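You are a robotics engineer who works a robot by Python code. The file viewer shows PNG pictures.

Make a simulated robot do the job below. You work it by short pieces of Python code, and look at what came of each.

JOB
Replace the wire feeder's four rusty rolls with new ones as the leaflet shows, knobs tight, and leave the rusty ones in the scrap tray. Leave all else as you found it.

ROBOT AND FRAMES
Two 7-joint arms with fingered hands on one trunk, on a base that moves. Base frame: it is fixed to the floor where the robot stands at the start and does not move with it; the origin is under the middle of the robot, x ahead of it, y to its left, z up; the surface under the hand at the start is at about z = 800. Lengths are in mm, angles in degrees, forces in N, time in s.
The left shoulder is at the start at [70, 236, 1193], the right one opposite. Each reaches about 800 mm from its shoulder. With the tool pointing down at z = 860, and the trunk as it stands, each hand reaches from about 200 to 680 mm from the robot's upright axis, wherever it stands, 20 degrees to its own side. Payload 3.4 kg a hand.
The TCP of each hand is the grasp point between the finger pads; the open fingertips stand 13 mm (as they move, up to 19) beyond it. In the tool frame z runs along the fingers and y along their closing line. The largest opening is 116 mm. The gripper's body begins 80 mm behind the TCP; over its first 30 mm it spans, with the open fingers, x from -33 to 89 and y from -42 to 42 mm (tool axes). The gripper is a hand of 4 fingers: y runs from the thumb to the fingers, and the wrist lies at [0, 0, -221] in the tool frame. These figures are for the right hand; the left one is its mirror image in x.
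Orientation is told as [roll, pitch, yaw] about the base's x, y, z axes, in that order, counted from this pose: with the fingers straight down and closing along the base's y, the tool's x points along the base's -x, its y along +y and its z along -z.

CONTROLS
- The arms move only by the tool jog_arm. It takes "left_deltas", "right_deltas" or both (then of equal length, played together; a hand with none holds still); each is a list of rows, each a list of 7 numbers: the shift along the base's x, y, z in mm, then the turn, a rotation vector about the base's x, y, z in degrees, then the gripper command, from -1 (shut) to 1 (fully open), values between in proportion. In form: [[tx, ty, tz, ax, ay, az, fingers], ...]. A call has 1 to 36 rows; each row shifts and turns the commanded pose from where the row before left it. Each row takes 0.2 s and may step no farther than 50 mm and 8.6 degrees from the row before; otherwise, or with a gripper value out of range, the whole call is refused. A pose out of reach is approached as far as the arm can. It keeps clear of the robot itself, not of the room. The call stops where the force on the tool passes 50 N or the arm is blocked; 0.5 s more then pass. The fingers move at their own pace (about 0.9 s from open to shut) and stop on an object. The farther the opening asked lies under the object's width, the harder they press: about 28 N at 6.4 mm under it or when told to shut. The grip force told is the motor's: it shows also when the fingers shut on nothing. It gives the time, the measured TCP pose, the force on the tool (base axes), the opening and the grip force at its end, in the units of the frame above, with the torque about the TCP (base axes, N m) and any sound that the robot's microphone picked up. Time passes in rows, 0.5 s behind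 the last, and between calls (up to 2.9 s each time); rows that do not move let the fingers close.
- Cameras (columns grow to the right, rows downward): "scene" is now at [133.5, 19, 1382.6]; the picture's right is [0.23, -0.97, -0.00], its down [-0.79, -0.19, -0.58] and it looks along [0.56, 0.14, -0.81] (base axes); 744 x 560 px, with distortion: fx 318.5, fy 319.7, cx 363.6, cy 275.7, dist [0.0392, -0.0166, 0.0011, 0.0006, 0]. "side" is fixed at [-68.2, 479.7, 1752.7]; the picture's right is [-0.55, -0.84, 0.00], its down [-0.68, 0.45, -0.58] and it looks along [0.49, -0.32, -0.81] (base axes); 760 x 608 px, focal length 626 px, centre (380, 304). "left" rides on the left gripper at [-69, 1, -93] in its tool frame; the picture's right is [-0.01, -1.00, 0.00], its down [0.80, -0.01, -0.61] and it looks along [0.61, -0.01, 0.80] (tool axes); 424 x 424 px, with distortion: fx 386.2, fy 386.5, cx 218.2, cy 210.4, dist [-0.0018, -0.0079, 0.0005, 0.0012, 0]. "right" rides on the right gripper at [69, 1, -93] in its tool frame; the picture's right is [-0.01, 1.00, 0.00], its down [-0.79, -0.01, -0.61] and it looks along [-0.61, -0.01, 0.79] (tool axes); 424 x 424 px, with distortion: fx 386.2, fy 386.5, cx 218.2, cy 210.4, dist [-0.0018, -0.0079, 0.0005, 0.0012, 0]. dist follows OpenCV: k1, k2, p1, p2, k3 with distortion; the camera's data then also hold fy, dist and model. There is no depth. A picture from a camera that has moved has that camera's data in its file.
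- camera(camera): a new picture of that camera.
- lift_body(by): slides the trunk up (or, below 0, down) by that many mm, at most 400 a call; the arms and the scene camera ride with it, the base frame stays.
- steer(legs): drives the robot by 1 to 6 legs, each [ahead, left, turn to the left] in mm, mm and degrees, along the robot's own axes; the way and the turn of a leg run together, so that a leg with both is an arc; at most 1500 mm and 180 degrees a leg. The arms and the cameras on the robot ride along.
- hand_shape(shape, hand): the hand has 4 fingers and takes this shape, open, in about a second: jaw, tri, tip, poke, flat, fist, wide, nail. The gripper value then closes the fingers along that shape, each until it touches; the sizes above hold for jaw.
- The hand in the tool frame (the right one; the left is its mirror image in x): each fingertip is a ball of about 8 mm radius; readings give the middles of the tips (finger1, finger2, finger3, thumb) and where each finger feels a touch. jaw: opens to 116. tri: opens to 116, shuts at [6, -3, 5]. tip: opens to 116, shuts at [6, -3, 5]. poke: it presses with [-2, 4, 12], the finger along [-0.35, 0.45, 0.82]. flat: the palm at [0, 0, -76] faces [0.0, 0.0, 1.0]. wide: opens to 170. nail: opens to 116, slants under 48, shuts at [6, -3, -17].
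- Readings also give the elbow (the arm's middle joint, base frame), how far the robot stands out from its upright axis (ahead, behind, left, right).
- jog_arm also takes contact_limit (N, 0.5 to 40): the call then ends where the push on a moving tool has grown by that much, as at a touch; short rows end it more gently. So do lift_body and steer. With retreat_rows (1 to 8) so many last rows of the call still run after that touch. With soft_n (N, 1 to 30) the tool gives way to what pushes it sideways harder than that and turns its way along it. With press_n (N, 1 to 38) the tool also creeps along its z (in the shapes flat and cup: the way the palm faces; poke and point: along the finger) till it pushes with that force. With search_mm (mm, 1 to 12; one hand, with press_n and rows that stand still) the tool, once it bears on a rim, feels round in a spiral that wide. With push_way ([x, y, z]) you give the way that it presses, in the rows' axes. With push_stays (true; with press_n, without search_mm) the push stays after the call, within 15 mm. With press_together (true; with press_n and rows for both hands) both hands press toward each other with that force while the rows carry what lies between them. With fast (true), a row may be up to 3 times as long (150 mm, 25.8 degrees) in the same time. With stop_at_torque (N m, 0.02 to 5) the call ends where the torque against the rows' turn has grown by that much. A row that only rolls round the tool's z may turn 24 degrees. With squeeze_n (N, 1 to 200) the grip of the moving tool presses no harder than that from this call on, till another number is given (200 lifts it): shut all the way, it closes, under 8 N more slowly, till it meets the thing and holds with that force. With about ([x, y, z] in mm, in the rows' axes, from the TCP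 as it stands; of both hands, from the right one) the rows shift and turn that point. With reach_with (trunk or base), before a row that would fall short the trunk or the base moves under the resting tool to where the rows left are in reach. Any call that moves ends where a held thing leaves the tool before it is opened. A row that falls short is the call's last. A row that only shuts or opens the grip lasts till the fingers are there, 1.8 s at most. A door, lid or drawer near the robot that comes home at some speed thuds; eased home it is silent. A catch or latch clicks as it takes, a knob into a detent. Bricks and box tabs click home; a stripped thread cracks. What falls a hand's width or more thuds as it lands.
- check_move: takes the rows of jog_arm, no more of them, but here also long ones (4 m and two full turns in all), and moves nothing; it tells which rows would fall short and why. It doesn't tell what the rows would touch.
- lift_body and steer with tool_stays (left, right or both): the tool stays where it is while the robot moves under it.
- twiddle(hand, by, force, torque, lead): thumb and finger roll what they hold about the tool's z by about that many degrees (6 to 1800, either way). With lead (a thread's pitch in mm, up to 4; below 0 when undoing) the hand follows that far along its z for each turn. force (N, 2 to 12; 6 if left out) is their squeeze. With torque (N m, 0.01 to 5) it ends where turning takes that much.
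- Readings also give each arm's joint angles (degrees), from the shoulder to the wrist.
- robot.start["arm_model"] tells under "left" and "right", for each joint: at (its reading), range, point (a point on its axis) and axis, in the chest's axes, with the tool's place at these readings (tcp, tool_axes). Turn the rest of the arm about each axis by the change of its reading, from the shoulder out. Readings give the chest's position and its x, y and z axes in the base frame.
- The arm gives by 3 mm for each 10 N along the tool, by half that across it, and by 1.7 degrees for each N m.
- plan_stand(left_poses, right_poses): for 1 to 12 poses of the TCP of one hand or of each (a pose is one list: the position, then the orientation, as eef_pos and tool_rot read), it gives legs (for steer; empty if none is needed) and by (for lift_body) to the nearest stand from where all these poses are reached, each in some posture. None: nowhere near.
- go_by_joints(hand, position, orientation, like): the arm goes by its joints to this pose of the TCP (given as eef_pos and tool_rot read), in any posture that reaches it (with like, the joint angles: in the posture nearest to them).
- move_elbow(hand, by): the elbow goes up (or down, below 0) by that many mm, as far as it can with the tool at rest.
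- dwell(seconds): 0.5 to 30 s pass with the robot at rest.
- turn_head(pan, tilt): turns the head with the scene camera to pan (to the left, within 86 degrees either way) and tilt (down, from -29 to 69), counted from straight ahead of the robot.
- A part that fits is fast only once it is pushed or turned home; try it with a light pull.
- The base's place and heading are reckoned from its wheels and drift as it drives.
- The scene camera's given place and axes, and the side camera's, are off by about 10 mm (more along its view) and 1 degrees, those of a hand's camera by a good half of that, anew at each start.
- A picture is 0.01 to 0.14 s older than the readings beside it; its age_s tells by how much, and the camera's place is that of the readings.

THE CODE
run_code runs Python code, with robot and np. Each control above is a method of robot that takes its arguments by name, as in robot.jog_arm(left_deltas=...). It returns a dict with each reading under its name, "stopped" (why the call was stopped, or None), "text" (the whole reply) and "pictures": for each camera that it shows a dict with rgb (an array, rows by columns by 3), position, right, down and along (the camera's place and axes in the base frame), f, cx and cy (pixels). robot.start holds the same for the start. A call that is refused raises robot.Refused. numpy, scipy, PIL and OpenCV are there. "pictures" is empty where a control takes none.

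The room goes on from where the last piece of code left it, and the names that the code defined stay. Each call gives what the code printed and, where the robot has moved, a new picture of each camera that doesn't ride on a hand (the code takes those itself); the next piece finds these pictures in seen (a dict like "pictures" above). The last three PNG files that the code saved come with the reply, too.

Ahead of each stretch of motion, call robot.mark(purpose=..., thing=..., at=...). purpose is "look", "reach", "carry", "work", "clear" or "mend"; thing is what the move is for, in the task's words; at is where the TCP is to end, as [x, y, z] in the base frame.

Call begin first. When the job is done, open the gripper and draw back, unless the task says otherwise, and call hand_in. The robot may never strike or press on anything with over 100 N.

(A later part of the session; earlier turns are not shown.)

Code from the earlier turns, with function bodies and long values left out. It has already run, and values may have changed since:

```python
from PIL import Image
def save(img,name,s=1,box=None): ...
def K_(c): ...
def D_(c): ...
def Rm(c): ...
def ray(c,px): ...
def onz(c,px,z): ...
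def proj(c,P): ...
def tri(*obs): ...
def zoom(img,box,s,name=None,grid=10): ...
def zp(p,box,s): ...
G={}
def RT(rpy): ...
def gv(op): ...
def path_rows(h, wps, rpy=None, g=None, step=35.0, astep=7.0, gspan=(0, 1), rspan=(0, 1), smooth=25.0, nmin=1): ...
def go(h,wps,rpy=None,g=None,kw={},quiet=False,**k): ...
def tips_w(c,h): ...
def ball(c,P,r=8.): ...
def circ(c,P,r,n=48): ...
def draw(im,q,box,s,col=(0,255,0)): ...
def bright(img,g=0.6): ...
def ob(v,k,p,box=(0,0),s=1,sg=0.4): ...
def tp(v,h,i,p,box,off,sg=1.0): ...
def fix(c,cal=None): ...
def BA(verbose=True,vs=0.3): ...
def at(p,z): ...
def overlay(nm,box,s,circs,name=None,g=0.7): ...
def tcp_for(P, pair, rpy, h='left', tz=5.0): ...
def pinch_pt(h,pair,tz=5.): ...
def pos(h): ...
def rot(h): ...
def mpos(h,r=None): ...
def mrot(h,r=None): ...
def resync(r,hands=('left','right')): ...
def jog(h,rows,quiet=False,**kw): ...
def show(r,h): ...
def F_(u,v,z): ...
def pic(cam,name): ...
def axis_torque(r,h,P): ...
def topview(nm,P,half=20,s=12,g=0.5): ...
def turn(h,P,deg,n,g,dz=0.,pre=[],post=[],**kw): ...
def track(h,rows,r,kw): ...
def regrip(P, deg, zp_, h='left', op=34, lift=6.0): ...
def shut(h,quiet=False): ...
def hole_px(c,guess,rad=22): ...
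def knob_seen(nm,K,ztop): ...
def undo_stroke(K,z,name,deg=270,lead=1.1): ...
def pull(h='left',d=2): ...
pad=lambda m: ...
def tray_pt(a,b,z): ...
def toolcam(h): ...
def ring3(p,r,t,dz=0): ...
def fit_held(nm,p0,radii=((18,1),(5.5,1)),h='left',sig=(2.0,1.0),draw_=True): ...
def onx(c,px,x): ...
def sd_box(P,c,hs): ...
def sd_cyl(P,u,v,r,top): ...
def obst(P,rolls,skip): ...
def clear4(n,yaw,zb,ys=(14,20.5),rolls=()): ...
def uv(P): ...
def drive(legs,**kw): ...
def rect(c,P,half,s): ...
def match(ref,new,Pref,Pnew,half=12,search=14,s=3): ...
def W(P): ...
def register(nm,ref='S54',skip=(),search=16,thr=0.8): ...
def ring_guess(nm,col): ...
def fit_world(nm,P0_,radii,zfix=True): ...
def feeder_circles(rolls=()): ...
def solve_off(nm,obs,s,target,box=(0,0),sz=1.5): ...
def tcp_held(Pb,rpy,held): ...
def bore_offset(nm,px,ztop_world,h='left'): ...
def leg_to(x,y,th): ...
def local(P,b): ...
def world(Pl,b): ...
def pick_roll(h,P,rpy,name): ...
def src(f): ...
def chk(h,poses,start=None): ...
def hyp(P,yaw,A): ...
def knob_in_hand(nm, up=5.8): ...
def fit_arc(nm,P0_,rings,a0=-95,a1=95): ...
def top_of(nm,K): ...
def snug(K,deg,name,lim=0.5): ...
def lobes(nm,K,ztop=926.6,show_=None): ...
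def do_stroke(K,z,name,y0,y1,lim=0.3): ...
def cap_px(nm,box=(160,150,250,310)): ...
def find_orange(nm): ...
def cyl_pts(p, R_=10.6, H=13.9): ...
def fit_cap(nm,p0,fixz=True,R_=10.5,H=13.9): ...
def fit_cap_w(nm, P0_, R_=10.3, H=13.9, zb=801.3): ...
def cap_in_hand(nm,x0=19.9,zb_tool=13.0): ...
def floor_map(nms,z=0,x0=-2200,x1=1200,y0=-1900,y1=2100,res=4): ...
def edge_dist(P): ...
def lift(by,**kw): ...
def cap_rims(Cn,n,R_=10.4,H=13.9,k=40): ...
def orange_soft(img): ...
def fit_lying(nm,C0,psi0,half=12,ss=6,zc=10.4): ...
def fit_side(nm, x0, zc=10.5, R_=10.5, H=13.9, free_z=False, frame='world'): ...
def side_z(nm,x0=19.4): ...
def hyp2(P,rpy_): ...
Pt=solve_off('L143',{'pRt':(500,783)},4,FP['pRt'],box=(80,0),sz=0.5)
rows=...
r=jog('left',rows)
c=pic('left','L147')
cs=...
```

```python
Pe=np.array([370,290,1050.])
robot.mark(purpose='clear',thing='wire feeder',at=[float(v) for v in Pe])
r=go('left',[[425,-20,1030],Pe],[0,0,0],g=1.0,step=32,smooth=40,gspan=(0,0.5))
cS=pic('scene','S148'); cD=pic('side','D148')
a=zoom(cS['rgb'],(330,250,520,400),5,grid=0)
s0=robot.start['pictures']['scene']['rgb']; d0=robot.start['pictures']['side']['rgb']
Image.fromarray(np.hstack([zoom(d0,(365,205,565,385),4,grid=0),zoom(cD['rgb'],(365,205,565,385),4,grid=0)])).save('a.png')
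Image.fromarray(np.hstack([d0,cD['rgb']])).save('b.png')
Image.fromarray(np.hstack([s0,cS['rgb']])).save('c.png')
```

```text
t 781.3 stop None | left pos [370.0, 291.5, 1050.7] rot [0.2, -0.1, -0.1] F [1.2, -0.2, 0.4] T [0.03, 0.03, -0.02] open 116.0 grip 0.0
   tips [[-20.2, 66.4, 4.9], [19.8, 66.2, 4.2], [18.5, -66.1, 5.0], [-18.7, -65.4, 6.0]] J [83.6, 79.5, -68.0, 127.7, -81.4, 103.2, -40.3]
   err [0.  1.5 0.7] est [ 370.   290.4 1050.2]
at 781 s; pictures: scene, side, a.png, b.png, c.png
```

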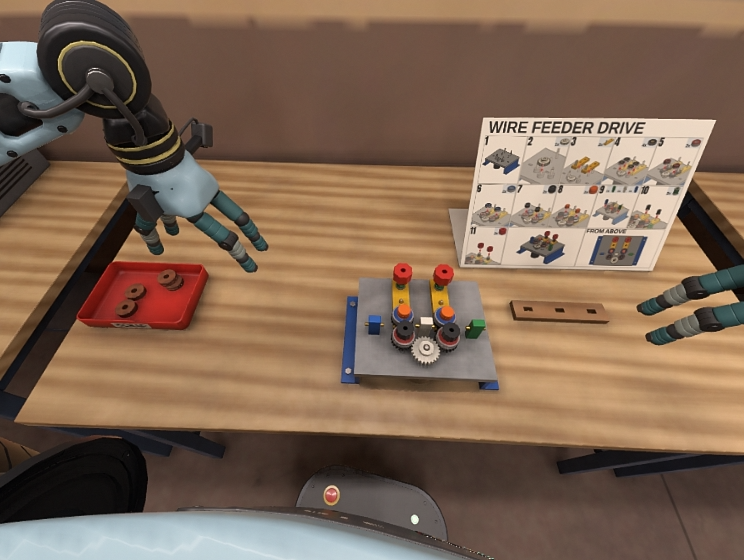

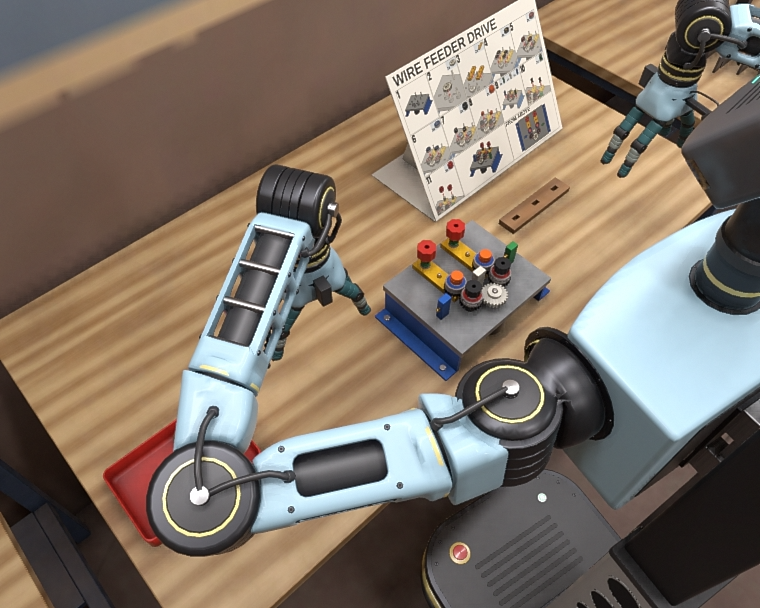

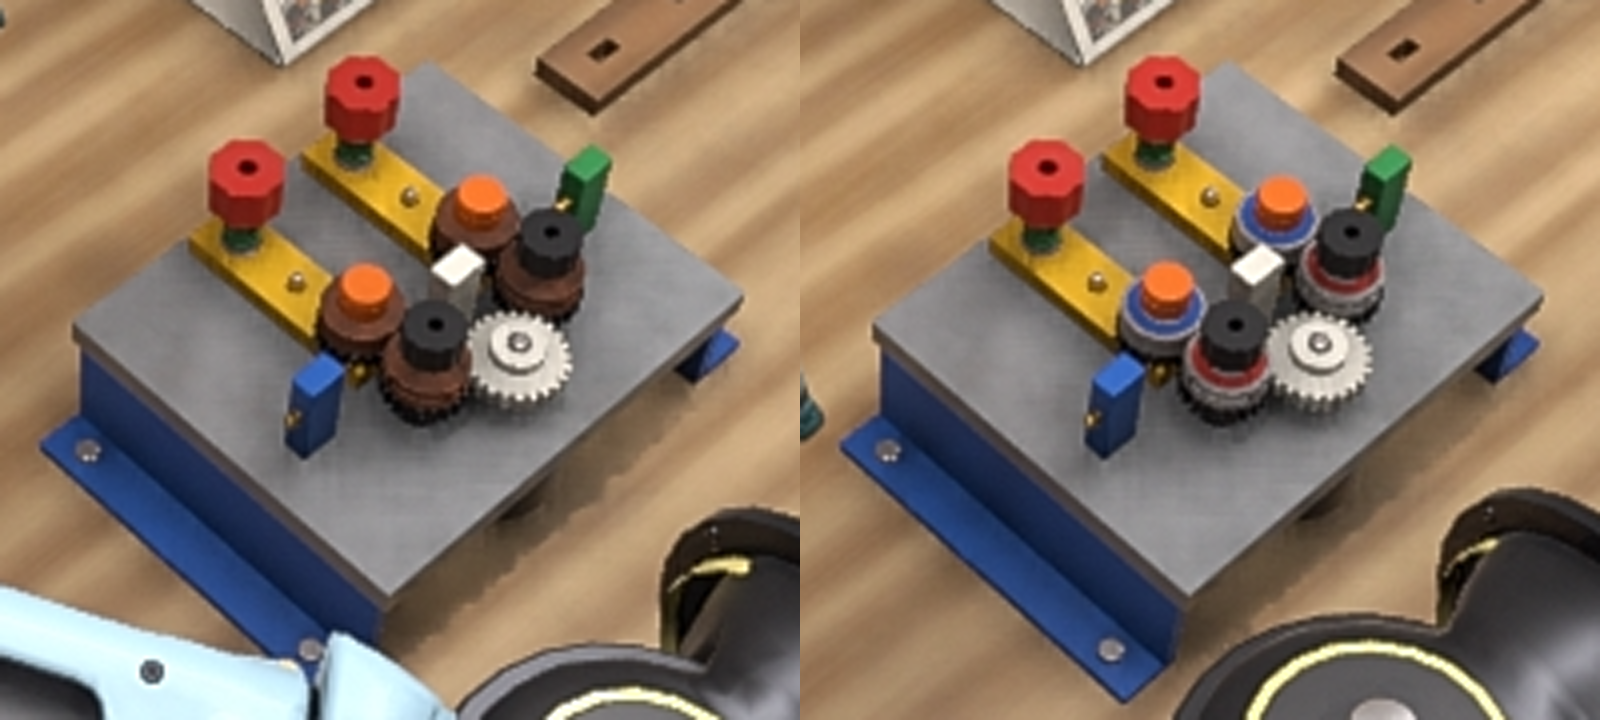

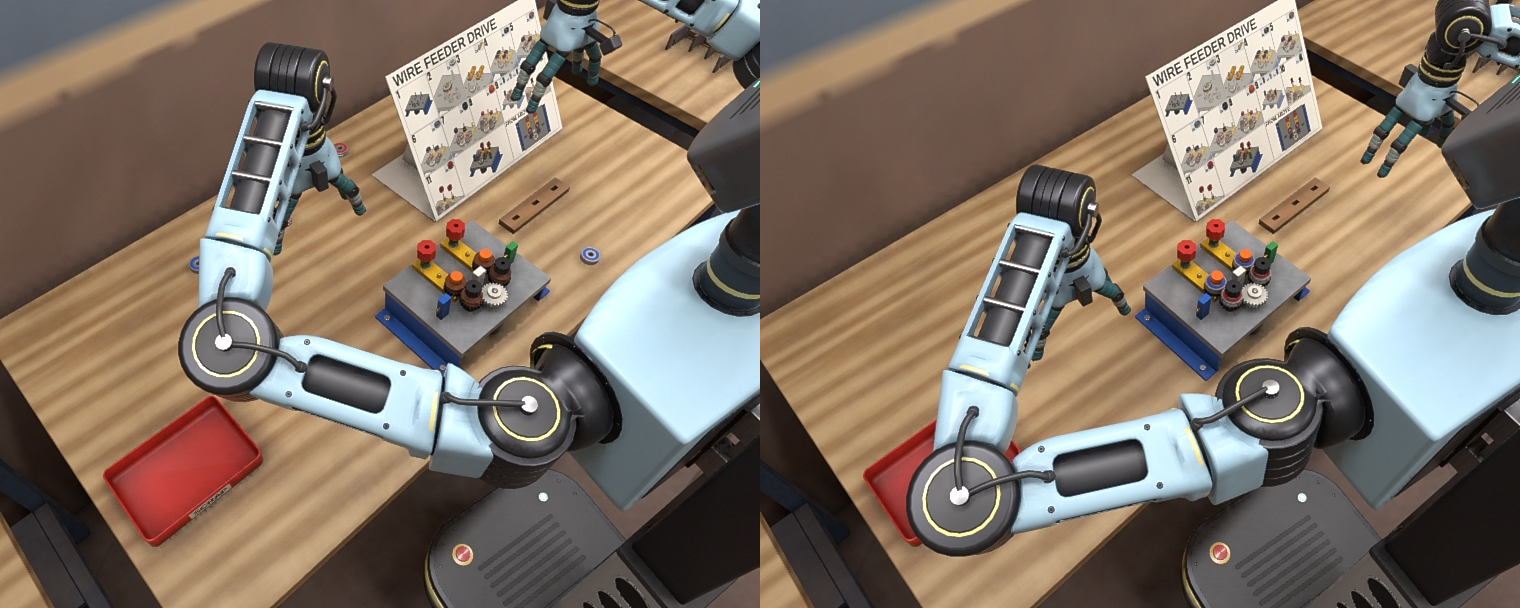

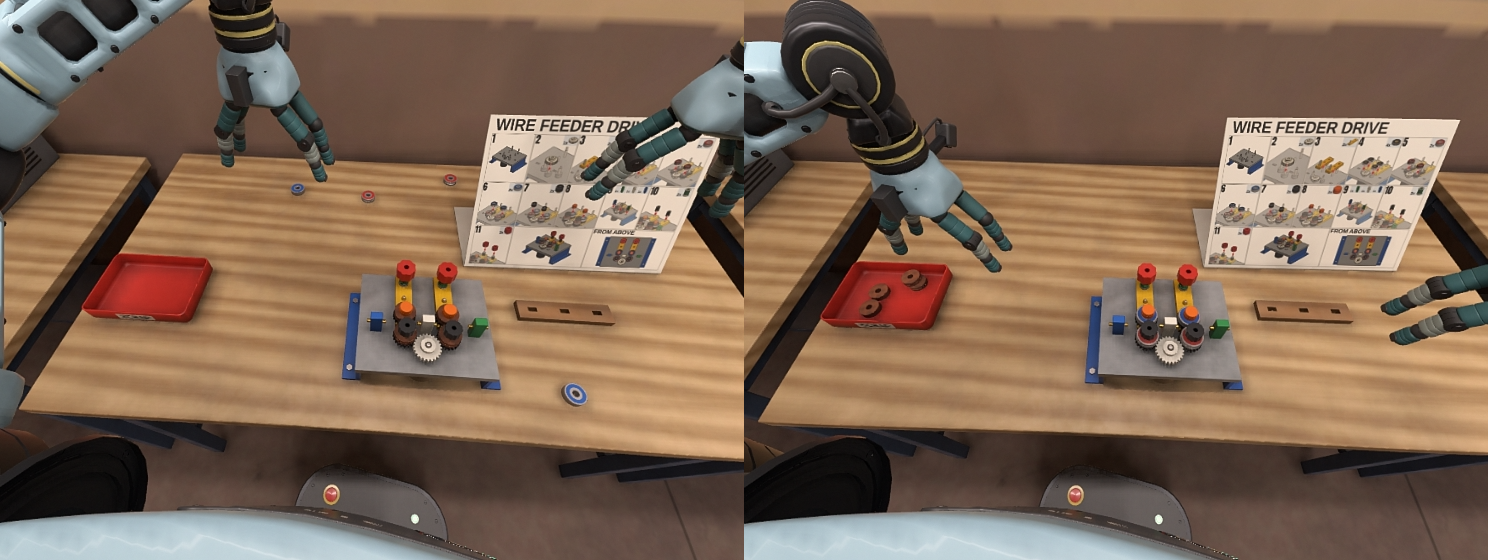

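```python
acc=np.mean([robot.camera(camera='scene')['pictures']['scene']['rgb'].astype(np.float32) for _ in range(6)],axis=0).astype(np.uint8)
Image.fromarray(zoom(acc,(455,115,720,275),6,grid=0)).save('a.png')
Image.fromarray(np.hstack([zoom(acc,(70,245,220,345),5,grid=0),zoom(acc,(355,280,505,380),5,grid=0)])).save('b.png')
```

```text
at 781 s; pictures: a.png, b.png
```

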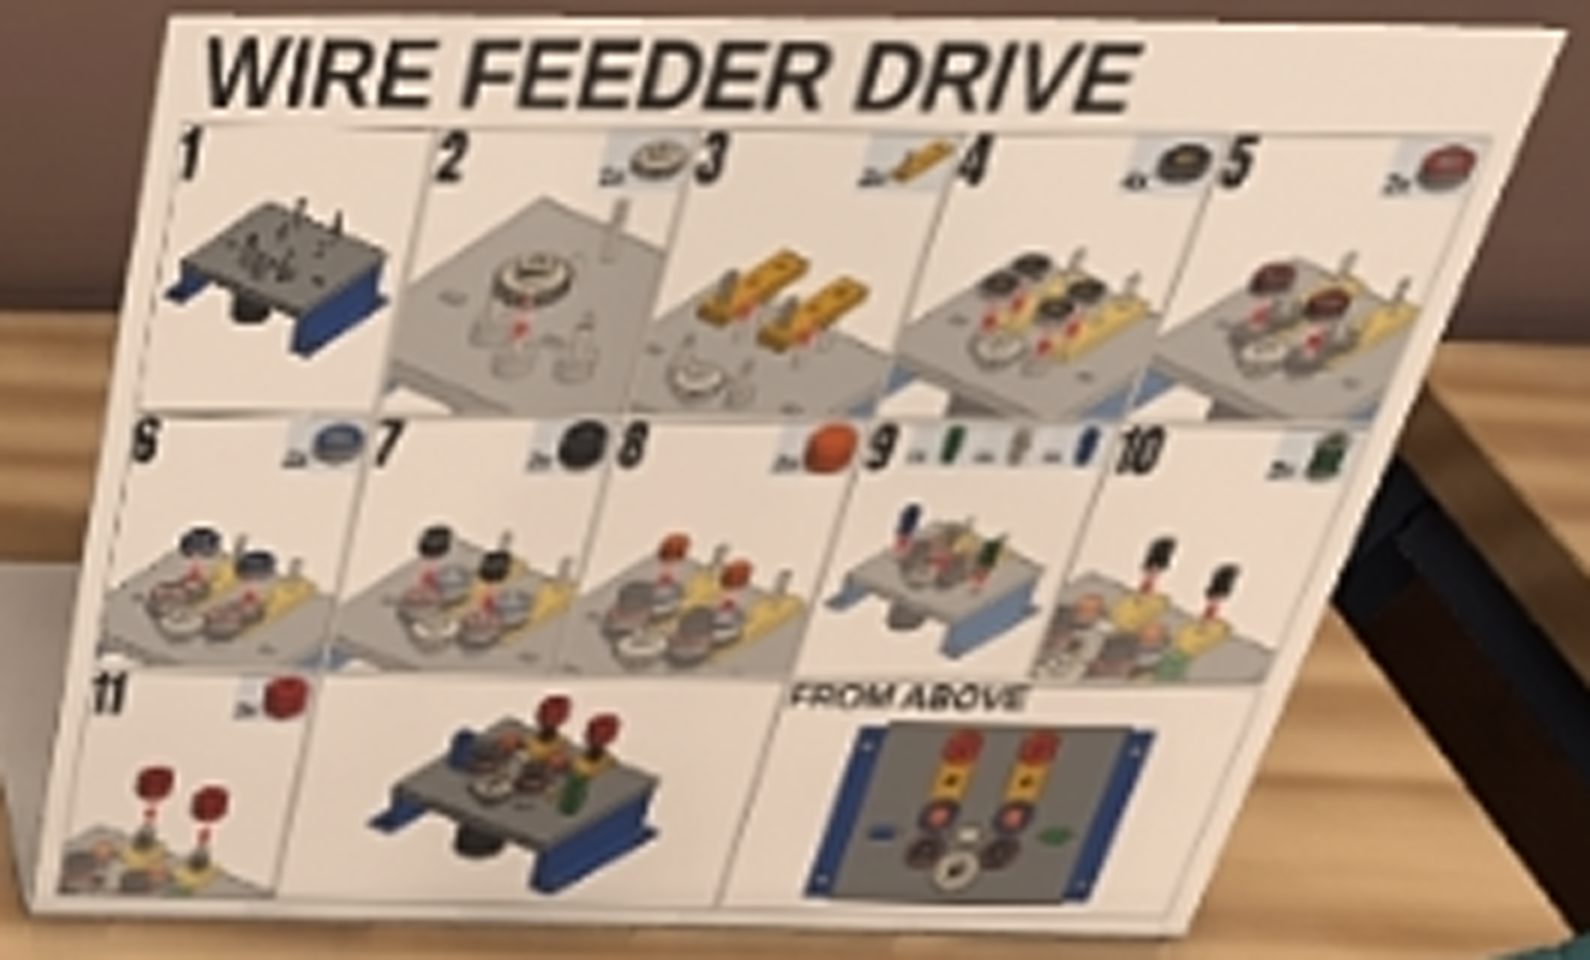

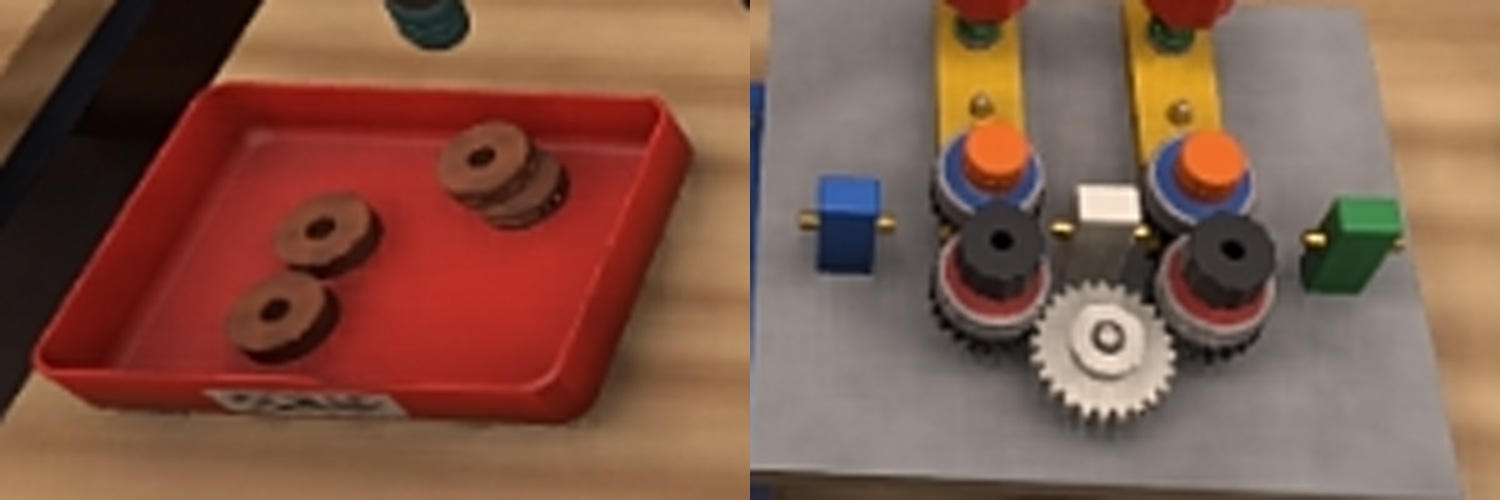

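Request:
hand_in()

```text
Handed in.
```

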